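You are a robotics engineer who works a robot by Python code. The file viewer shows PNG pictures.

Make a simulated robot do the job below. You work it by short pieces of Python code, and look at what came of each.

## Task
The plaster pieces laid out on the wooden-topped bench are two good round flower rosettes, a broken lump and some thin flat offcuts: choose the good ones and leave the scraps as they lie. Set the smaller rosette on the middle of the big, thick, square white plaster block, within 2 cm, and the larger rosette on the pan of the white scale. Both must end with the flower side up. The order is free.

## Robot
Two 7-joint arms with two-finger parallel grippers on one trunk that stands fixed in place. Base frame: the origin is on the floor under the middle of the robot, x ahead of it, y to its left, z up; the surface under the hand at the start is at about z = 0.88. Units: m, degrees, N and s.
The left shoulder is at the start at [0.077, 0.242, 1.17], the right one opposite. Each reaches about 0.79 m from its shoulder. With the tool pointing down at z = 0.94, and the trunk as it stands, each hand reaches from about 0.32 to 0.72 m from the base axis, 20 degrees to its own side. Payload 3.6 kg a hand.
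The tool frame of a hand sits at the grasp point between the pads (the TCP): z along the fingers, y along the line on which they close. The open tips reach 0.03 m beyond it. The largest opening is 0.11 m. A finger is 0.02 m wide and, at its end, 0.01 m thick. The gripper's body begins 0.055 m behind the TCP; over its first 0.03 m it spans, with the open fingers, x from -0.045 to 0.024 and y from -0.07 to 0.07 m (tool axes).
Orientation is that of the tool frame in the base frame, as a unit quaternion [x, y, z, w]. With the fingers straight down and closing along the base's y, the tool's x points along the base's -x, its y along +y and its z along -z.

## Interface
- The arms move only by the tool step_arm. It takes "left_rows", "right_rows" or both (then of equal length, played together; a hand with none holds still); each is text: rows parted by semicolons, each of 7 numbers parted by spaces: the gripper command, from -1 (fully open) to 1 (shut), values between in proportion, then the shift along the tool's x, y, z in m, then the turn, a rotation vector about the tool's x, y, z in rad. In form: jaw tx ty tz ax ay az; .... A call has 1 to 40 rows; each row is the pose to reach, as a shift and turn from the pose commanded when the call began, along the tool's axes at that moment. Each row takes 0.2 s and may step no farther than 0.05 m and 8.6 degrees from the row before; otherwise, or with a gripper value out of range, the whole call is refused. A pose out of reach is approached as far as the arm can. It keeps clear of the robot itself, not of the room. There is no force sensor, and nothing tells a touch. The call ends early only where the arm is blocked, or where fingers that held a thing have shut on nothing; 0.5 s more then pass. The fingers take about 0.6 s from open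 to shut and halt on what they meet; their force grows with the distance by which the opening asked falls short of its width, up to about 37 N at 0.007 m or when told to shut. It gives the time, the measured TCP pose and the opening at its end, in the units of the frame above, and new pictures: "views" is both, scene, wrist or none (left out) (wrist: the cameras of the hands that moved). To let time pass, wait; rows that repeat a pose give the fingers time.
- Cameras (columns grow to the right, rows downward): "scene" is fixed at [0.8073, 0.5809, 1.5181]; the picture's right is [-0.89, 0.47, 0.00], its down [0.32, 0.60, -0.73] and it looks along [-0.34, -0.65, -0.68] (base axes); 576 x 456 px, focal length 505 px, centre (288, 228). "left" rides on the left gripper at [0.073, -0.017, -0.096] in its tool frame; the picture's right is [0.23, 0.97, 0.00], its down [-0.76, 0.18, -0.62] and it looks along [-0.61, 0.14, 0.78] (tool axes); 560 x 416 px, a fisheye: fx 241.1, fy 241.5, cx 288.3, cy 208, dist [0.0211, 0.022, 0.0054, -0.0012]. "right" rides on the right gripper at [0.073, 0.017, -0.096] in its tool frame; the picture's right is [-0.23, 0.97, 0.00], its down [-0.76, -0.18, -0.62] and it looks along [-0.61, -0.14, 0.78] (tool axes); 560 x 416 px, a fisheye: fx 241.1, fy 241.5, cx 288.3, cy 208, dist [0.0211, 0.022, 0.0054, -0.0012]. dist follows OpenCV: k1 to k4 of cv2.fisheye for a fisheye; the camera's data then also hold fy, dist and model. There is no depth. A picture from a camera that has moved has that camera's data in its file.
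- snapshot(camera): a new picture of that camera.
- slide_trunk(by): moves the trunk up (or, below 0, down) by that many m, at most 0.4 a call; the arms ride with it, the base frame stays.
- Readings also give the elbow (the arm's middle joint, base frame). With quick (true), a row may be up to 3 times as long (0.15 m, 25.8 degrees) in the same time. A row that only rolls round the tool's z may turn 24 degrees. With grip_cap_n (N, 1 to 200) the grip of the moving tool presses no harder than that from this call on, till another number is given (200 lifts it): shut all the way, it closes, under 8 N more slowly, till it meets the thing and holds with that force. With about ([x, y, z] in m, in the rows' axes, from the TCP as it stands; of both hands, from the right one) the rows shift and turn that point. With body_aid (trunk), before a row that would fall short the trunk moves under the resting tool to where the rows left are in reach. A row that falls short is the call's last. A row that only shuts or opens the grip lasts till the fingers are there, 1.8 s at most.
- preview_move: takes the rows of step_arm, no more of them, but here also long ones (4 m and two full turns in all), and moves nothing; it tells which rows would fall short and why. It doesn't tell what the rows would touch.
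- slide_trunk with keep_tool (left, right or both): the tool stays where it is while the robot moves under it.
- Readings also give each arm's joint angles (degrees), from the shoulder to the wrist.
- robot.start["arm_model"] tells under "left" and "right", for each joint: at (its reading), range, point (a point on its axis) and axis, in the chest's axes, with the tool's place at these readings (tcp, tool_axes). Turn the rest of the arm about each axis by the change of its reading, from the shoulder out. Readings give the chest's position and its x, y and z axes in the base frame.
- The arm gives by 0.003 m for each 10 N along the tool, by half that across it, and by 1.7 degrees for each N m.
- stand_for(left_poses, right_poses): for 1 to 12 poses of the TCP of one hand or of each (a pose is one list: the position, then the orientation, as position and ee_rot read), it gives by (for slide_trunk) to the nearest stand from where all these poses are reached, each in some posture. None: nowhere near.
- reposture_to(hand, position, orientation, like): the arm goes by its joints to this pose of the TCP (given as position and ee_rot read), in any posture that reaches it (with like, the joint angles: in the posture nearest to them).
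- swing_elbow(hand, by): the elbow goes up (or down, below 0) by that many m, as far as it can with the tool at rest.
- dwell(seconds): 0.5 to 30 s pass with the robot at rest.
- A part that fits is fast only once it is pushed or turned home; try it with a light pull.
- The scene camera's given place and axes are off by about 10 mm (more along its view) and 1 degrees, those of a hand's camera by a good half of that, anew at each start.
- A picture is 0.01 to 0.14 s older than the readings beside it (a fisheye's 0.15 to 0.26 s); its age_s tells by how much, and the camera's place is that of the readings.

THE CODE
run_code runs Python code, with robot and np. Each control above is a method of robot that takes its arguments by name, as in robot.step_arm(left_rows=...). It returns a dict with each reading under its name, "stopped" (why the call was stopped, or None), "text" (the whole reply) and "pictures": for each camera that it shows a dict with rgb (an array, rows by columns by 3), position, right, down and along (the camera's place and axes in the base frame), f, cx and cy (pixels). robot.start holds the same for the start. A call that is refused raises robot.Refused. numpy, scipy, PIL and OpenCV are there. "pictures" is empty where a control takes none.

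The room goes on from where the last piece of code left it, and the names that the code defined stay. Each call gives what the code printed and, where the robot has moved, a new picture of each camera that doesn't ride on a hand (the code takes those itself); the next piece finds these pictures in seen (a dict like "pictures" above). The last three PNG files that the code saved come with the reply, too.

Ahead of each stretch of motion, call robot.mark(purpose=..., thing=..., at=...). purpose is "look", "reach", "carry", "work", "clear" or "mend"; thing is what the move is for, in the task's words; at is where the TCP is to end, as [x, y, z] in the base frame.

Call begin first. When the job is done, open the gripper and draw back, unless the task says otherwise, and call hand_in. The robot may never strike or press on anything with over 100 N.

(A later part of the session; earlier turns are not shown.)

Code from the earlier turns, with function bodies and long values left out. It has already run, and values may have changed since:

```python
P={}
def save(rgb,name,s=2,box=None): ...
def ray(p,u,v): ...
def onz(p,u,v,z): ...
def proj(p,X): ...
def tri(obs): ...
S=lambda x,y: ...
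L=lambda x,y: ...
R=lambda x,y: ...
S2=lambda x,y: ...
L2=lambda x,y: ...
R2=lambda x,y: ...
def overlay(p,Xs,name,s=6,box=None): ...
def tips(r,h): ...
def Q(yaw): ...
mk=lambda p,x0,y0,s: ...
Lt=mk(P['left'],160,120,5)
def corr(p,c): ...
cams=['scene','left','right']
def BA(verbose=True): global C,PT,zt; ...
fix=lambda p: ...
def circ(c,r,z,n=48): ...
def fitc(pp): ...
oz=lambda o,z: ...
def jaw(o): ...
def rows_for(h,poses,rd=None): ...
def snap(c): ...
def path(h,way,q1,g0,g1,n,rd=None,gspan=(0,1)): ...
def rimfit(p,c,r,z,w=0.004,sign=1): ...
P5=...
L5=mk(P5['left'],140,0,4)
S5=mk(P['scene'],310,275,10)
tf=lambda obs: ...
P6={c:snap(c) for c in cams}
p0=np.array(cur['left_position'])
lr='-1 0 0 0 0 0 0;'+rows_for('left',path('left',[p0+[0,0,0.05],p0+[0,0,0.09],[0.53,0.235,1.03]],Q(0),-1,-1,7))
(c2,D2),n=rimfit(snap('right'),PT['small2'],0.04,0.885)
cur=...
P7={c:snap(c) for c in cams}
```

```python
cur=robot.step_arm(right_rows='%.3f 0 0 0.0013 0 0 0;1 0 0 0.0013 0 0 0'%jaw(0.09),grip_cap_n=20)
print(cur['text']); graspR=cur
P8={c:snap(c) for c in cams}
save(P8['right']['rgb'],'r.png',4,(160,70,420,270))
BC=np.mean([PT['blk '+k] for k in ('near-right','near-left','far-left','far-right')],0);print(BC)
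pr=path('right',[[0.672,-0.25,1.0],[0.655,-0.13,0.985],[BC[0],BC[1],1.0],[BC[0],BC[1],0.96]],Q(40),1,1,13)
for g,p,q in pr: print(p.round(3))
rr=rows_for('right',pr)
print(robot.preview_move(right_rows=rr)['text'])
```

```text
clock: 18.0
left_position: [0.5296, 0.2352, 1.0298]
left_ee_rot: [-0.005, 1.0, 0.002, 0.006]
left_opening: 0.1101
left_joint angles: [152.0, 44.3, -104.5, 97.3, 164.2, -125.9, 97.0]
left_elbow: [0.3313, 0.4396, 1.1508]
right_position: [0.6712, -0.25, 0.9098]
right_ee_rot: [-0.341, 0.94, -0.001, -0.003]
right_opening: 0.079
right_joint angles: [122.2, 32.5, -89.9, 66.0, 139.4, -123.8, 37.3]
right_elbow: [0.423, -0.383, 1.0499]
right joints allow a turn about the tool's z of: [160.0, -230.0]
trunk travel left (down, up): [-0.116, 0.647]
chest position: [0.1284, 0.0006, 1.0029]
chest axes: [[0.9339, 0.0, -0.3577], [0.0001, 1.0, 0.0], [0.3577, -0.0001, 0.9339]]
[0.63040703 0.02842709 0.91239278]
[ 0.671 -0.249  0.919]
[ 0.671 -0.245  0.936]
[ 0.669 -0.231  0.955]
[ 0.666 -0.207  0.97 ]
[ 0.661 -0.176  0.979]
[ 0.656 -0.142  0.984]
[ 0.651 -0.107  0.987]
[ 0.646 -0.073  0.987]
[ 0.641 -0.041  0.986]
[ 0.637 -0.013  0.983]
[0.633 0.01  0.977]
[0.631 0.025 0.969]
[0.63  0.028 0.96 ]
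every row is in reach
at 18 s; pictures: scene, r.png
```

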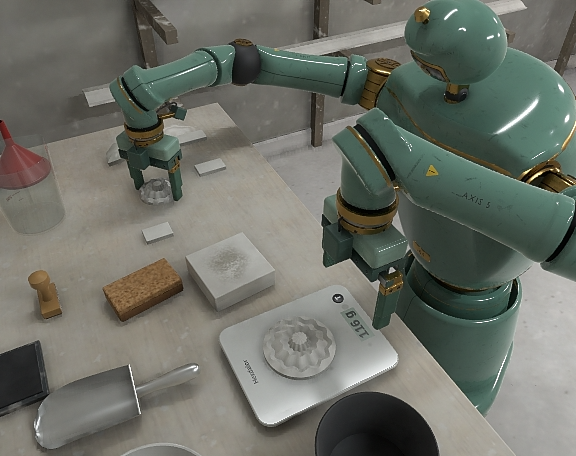

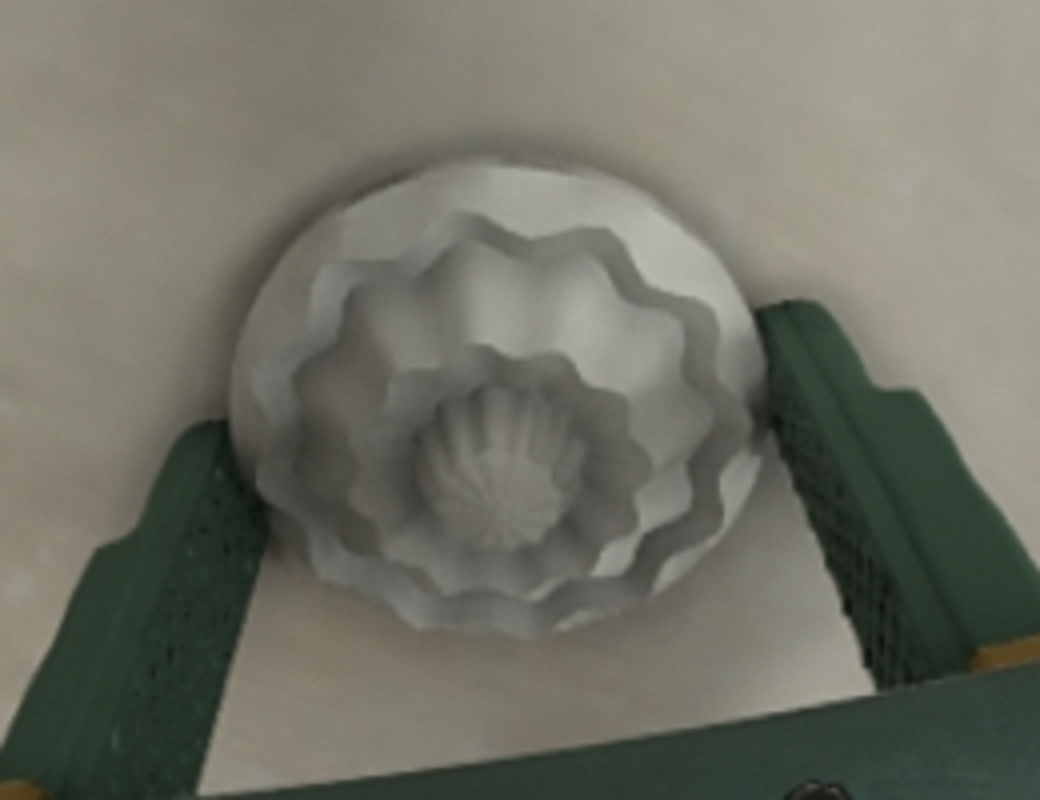

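```python
robot.mark(purpose='carry',thing='smaller rosette',at=[0.630,0.028,0.943])
cur=robot.step_arm(right_rows=rr); print(cur['text'])
P9={c:snap(c) for c in cams}
XB=[PT['blk '+k] for k in ('near-right','near-left','far-left','far-right')]+[BC]
overlay(fix(P9['right']),XB,'r.png',4,(160,70,420,270))
overlay(fix(P9['scene']),XB,'s.png',7,(160,190,300,320))
```

```text
clock: 21.2
left_position: [0.5297, 0.2354, 1.0298]
left_ee_rot: [-0.005, 1.0, 0.002, 0.006]
left_opening: 0.1101
left_joint angles: [152.0, 44.3, -104.5, 97.3, 164.2, -125.9, 97.0]
left_elbow: [0.3313, 0.4396, 1.1508]
right_position: [0.6325, 0.0298, 0.9585]
right_ee_rot: [-0.341, 0.94, 0.002, 0.001]
right_opening: 0.079
right_joint angles: [129.9, -6.0, -93.2, 46.1, 150.1, -123.1, 55.8]
right_elbow: [0.4395, -0.1784, 1.0939]
right joints allow a turn about the tool's z of: [120.0, -250.0]
trunk travel left (down, up): [-0.116, 0.647]
chest position: [0.1286, 0.0008, 1.0028]
chest axes: [[0.9338, 0.0, -0.3578], [0.0, 1.0, -0.0001], [0.3578, 0.0001, 0.9338]]
at 21 s; pictures: scene, r.png, s.png
```

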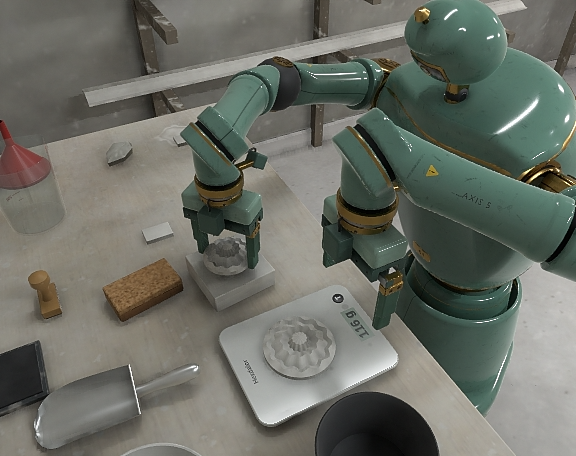

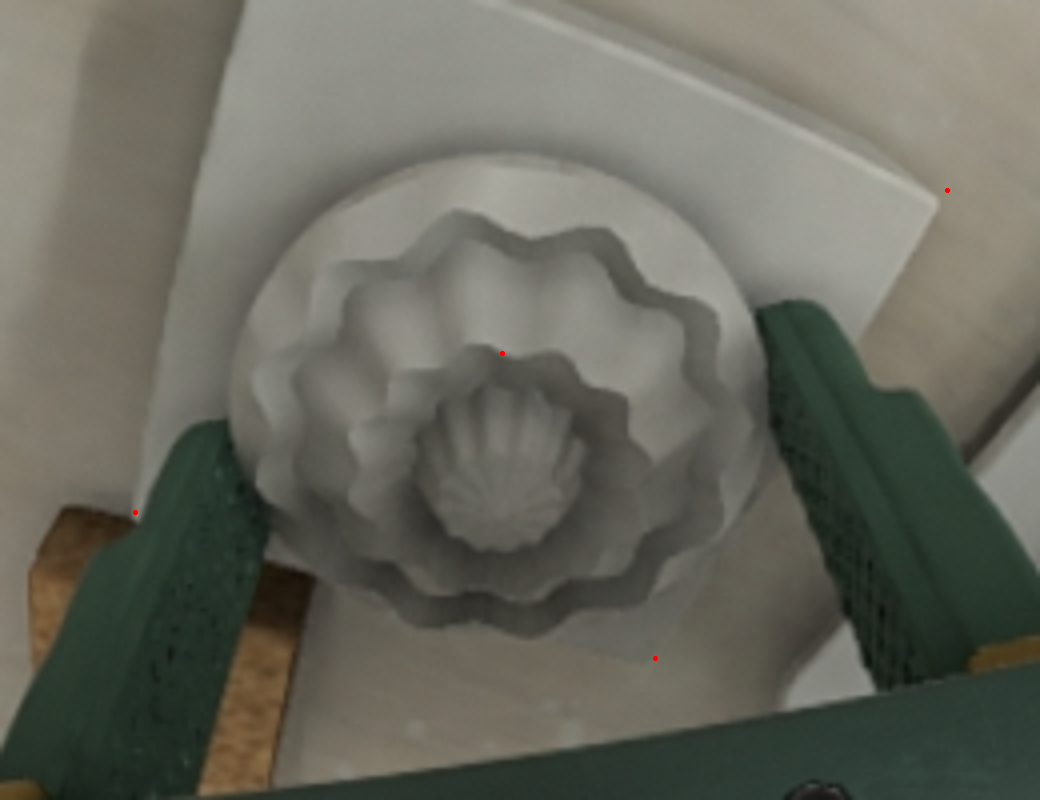

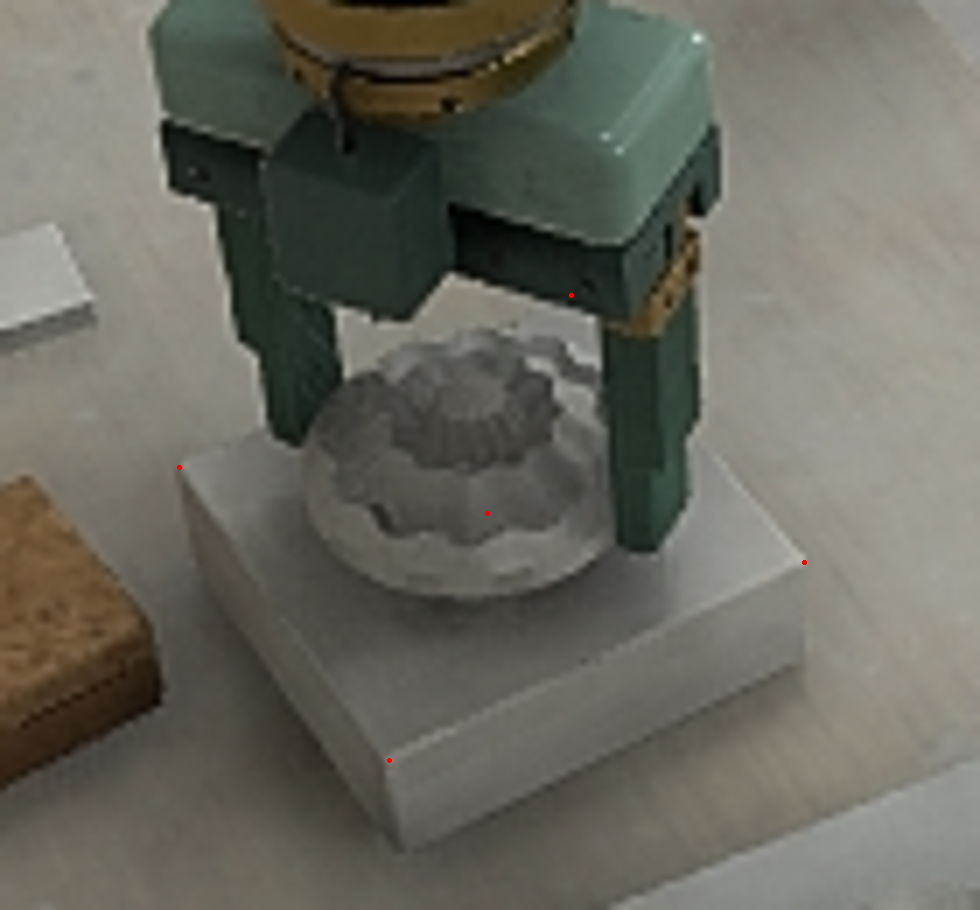

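```python
robot.mark(purpose='carry',thing='smaller rosette',at=[0.631,0.029,0.9425])
cur=robot.step_arm(right_rows=rows_for('right',path('right',[[0.631,0.0286,0.9424]],Q(40),1,1,4))); print(cur['text'])
P10={c:snap(c) for c in cams}
overlay(fix(P10['right']),XB,'r.png',4,(160,70,420,270))
overlay(fix(P10['scene']),XB+circ(BC,0.0397,BC[2]),'s.png',7,(160,190,300,320))
p0=np.array(cur['right_position'])
rr='%.3f 0 0 0 0 0 0;'%jaw(0.1)+rows_for('right',path('right',[p0+[0,0,0.05],p0+[0,0,0.09],[0.56,-0.07,1.04]],Q(40),jaw(0.1),-1,7))
print(robot.preview_move(right_rows=rr)['text'])
```

```text
clock: 22.3
left_position: [0.5294, 0.2357, 1.0299]
left_ee_rot: [-0.005, 1.0, 0.0, 0.007]
left_opening: 0.1101
left_joint angles: [152.0, 44.3, -104.5, 97.3, 164.2, -125.8, 97.0]
left_elbow: [0.3313, 0.4396, 1.1508]
right_position: [0.6292, 0.0276, 0.9457]
right_ee_rot: [-0.343, 0.939, 0.0, 0.0]
right_opening: 0.079
right_joint angles: [128.6, -4.2, -93.3, 50.0, 147.8, -120.7, 56.0]
right_elbow: [0.4432, -0.1916, 1.0858]
right joints allow a turn about the tool's z of: [130.0, -250.0]
trunk travel left (down, up): [-0.116, 0.647]
chest position: [0.128, 0.0006, 1.0037]
chest axes: [[0.934, 0.0, -0.3574], [-0.0001, 1.0, -0.0004], [0.3574, 0.0004, 0.934]]
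every row is in reach
at 22 s; pictures: scene, r.png, s.png
```

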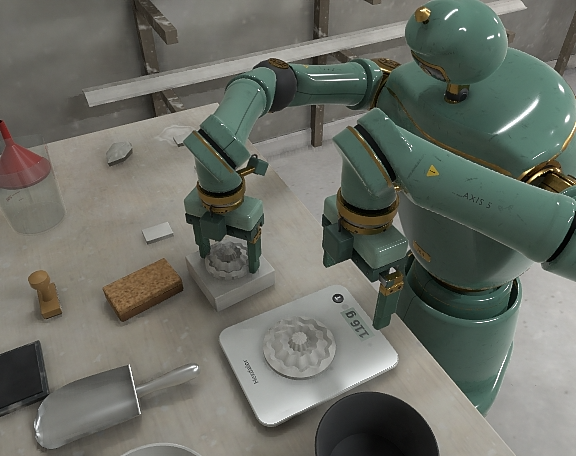

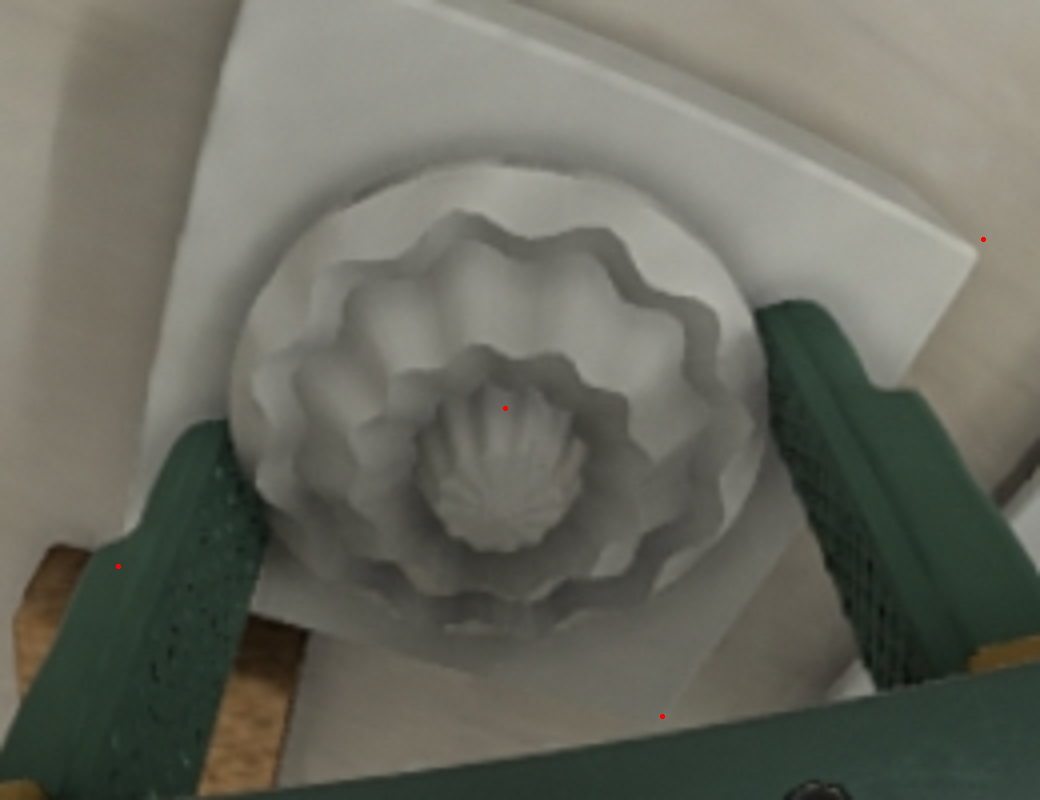

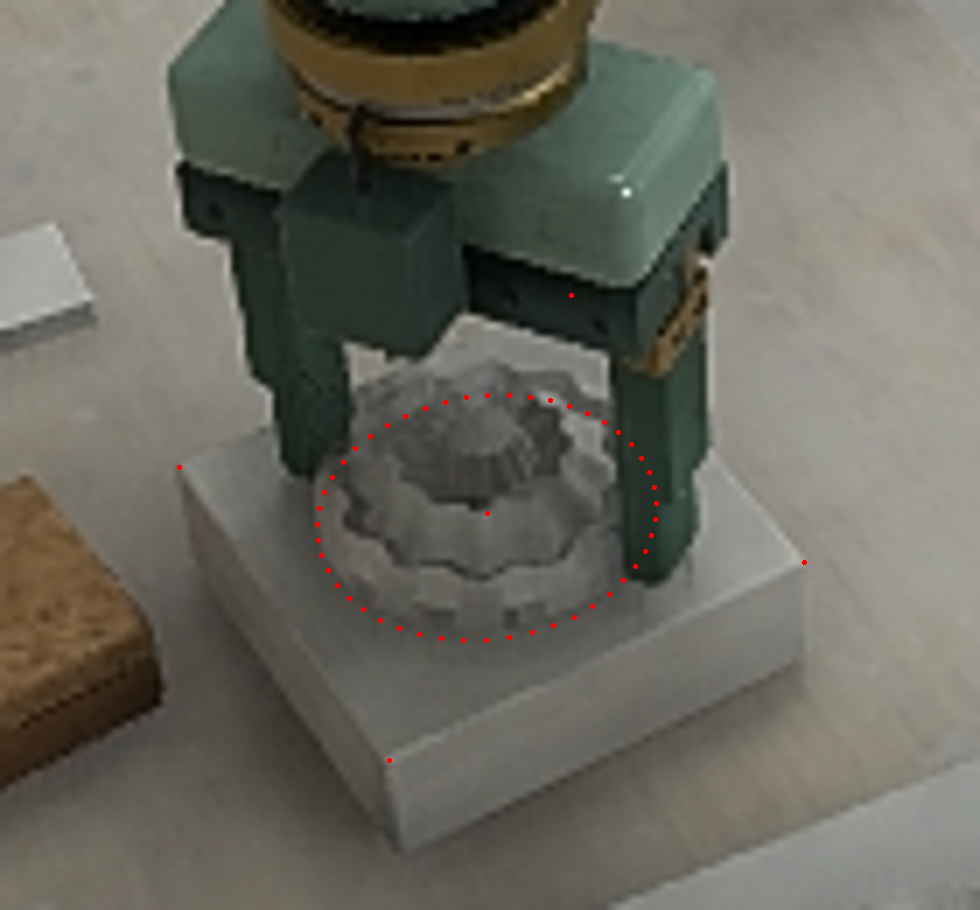

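```python
cur=robot.step_arm(right_rows='1 0 0 0.002 0 0 0;1 0 0 0.003 0 0 0'); print(cur['right_position'],cur['right_opening'],cur['stopped'])
robot.mark(purpose='clear',thing='smaller rosette',at=[0.56,-0.07,1.04])
p0=np.array(cur['right_position'])
rr='%.3f 0 0 0 0 0 0;'%jaw(0.1)+rows_for('right',path('right',[p0+[0,0,0.05],p0+[0,0,0.09],[0.56,-0.07,1.04]],Q(40),jaw(0.1),-1,7))
cur=robot.step_arm(right_rows=rr); print(cur['text'])
P11={c:snap(c) for c in cams}
save(P11['right']['rgb'],'r.png',2)
overlay(fix(P11['scene']),XB[:4]+circ(BC,0.0397,BC[2])+[BC+[0,0,0.0225]],'s.png',5,(160,200,420,440))
save(np.hstack([P['scene']['rgb'],P11['scene']['rgb']]),'cmp.png',1)
```

```text
[0.6292, 0.0276, 0.9457] 0.079 None
clock: 25.2
left_position: [0.5296, 0.2353, 1.0299]
left_ee_rot: [-0.005, 1.0, 0.001, 0.007]
left_opening: 0.1101
left_joint angles: [152.0, 44.3, -104.5, 97.2, 164.2, -125.8, 97.0]
left_elbow: [0.3313, 0.4396, 1.1508]
right_position: [0.5592, -0.0709, 1.0332]
right_ee_rot: [-0.343, 0.939, -0.003, 0.003]
right_opening: 0.1081
right_joint angles: [142.0, 17.5, -92.9, 79.0, 162.9, -127.3, 68.7]
right_elbow: [0.411, -0.3071, 1.1518]
right joints allow a turn about the tool's z of: [110.0, -250.0]
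trunk travel left (down, up): [-0.116, 0.647]
chest position: [0.1283, 0.0002, 1.0035]
chest axes: [[0.9338, 0.0, -0.3578], [0.0, 1.0, 0.0], [0.3578, 0.0, 0.9338]]
at 25 s; pictures: scene, r.png, s.png, cmp.png
```

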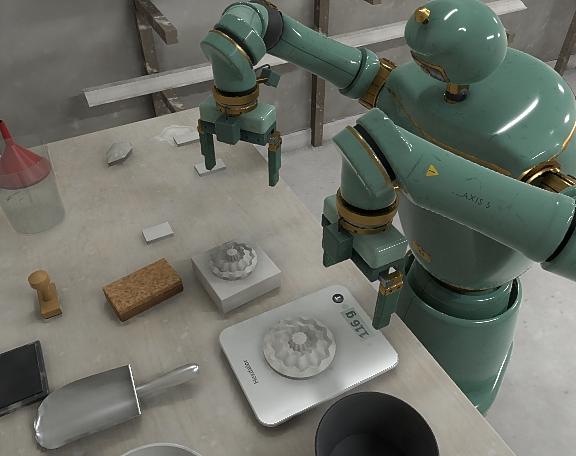

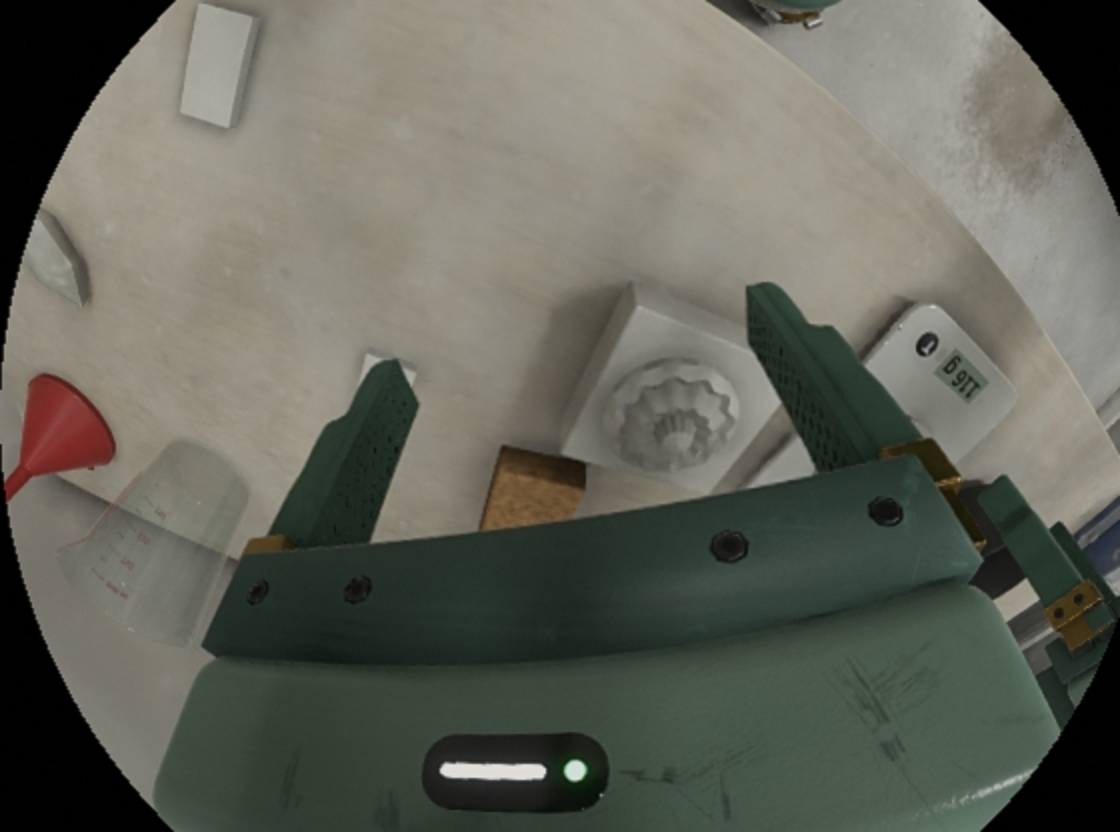

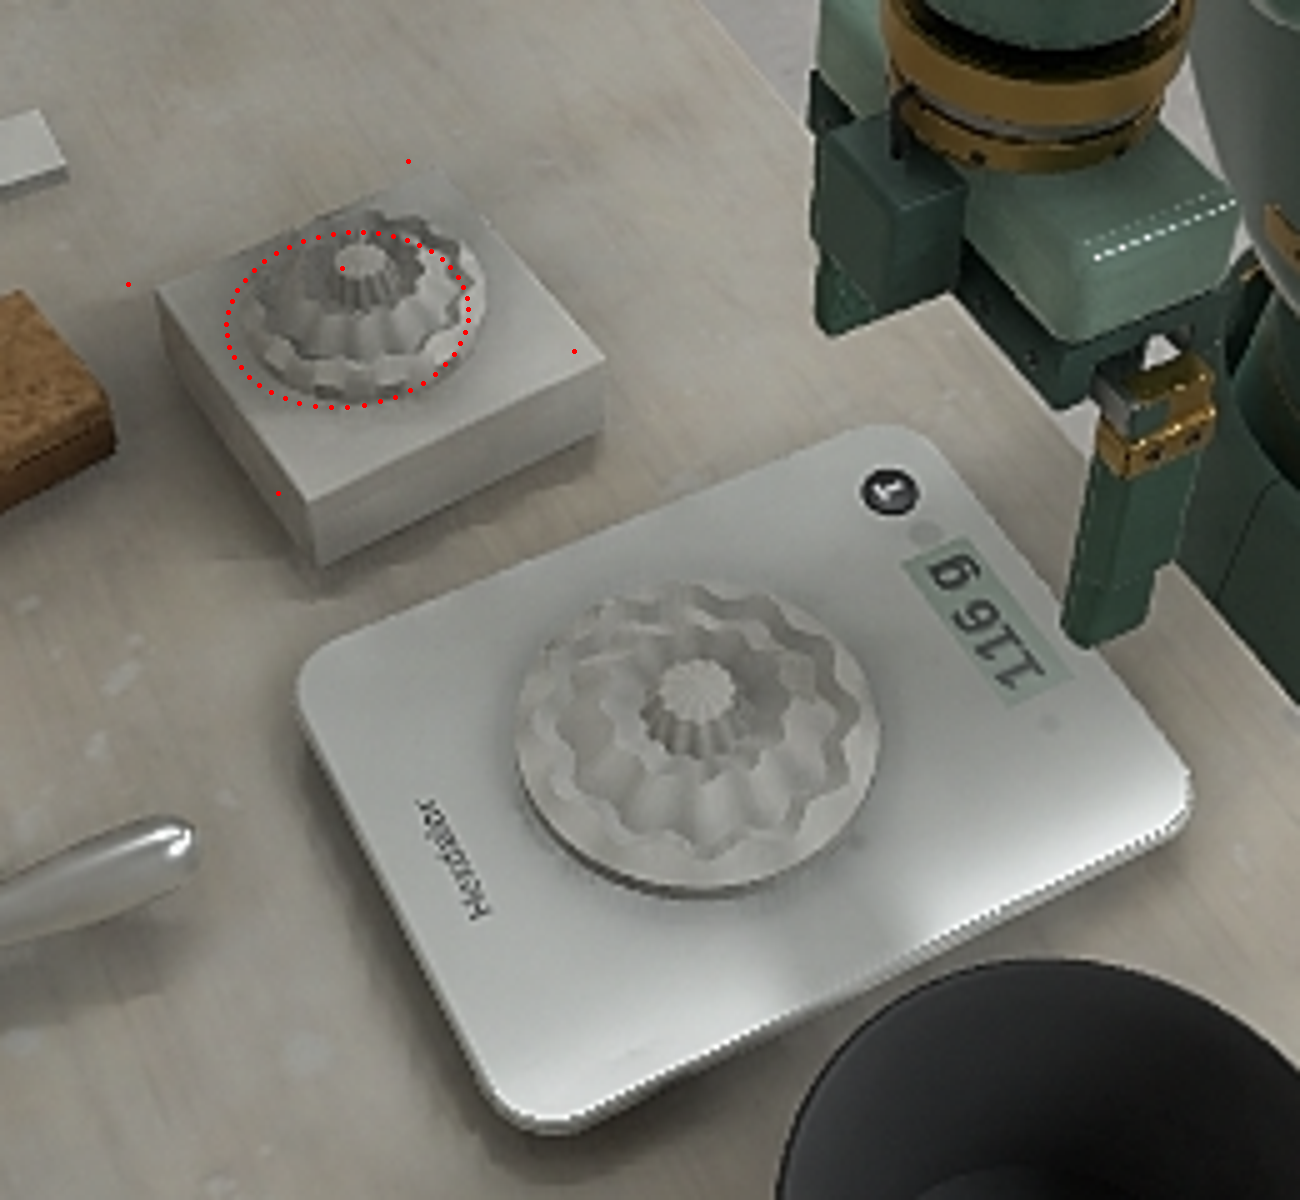

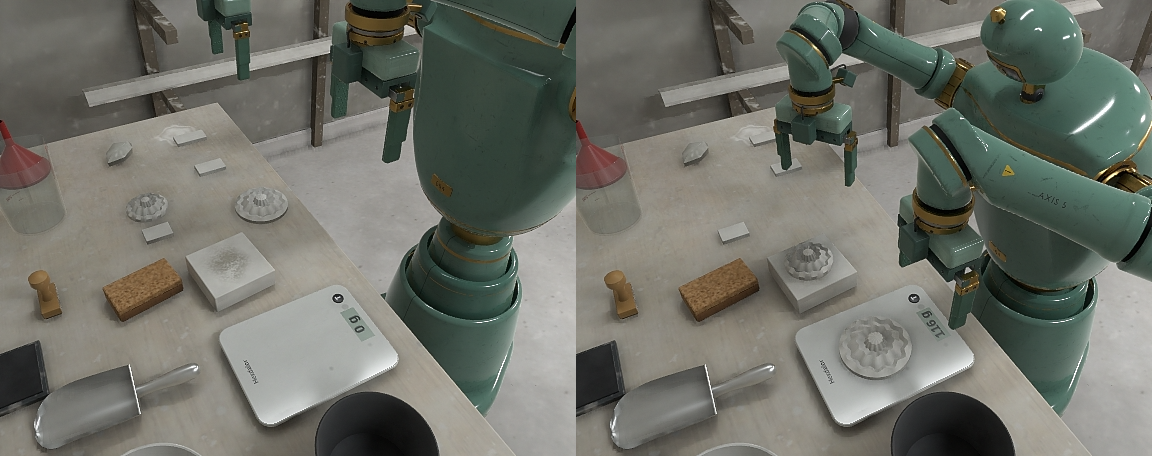

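```python
S6=mk(P11['scene'],160,200,5);R6=mk(P11['right'],0,0,2)
k,e=tf([S6(358,261),R6(677,440)]);print('knob',k.round(4),e)
for z in (0.9124,0.9155):
    c=np.array([oz(S6(*q),z) for q in [(156,290),(605,358),(309,501)]]); m=c[:2].mean(0)
    kk=oz(S6(358,261),z+0.0225)
    print(z,'middle',m.round(4),'block shift',np.hypot(*(m-BC)[:2]).round(4),'rosette off',np.hypot(*(m-k)[:2]).round(4),np.hypot(*(m-kk)[:2]).round(4))
print('large',oz(S6(697,690),0.898+0.024).round(4))
```

```text
knob [0.6236 0.0268 0.9337] [array([0.4, 0.1]), array([-0.6,  0.3])]
0.9124 middle [0.6231 0.0356 0.9124] block shift 0.0103 rosette off 0.0089 0.0083
0.9155 middle [0.624  0.0385 0.9155] block shift 0.0119 rosette off 0.0117 0.0082
large [0.6012 0.2169 0.922 ]
at 25 s; pictures: none, as the robot has not moved
```

Request:
hand_in()

```text
Handed in.
```

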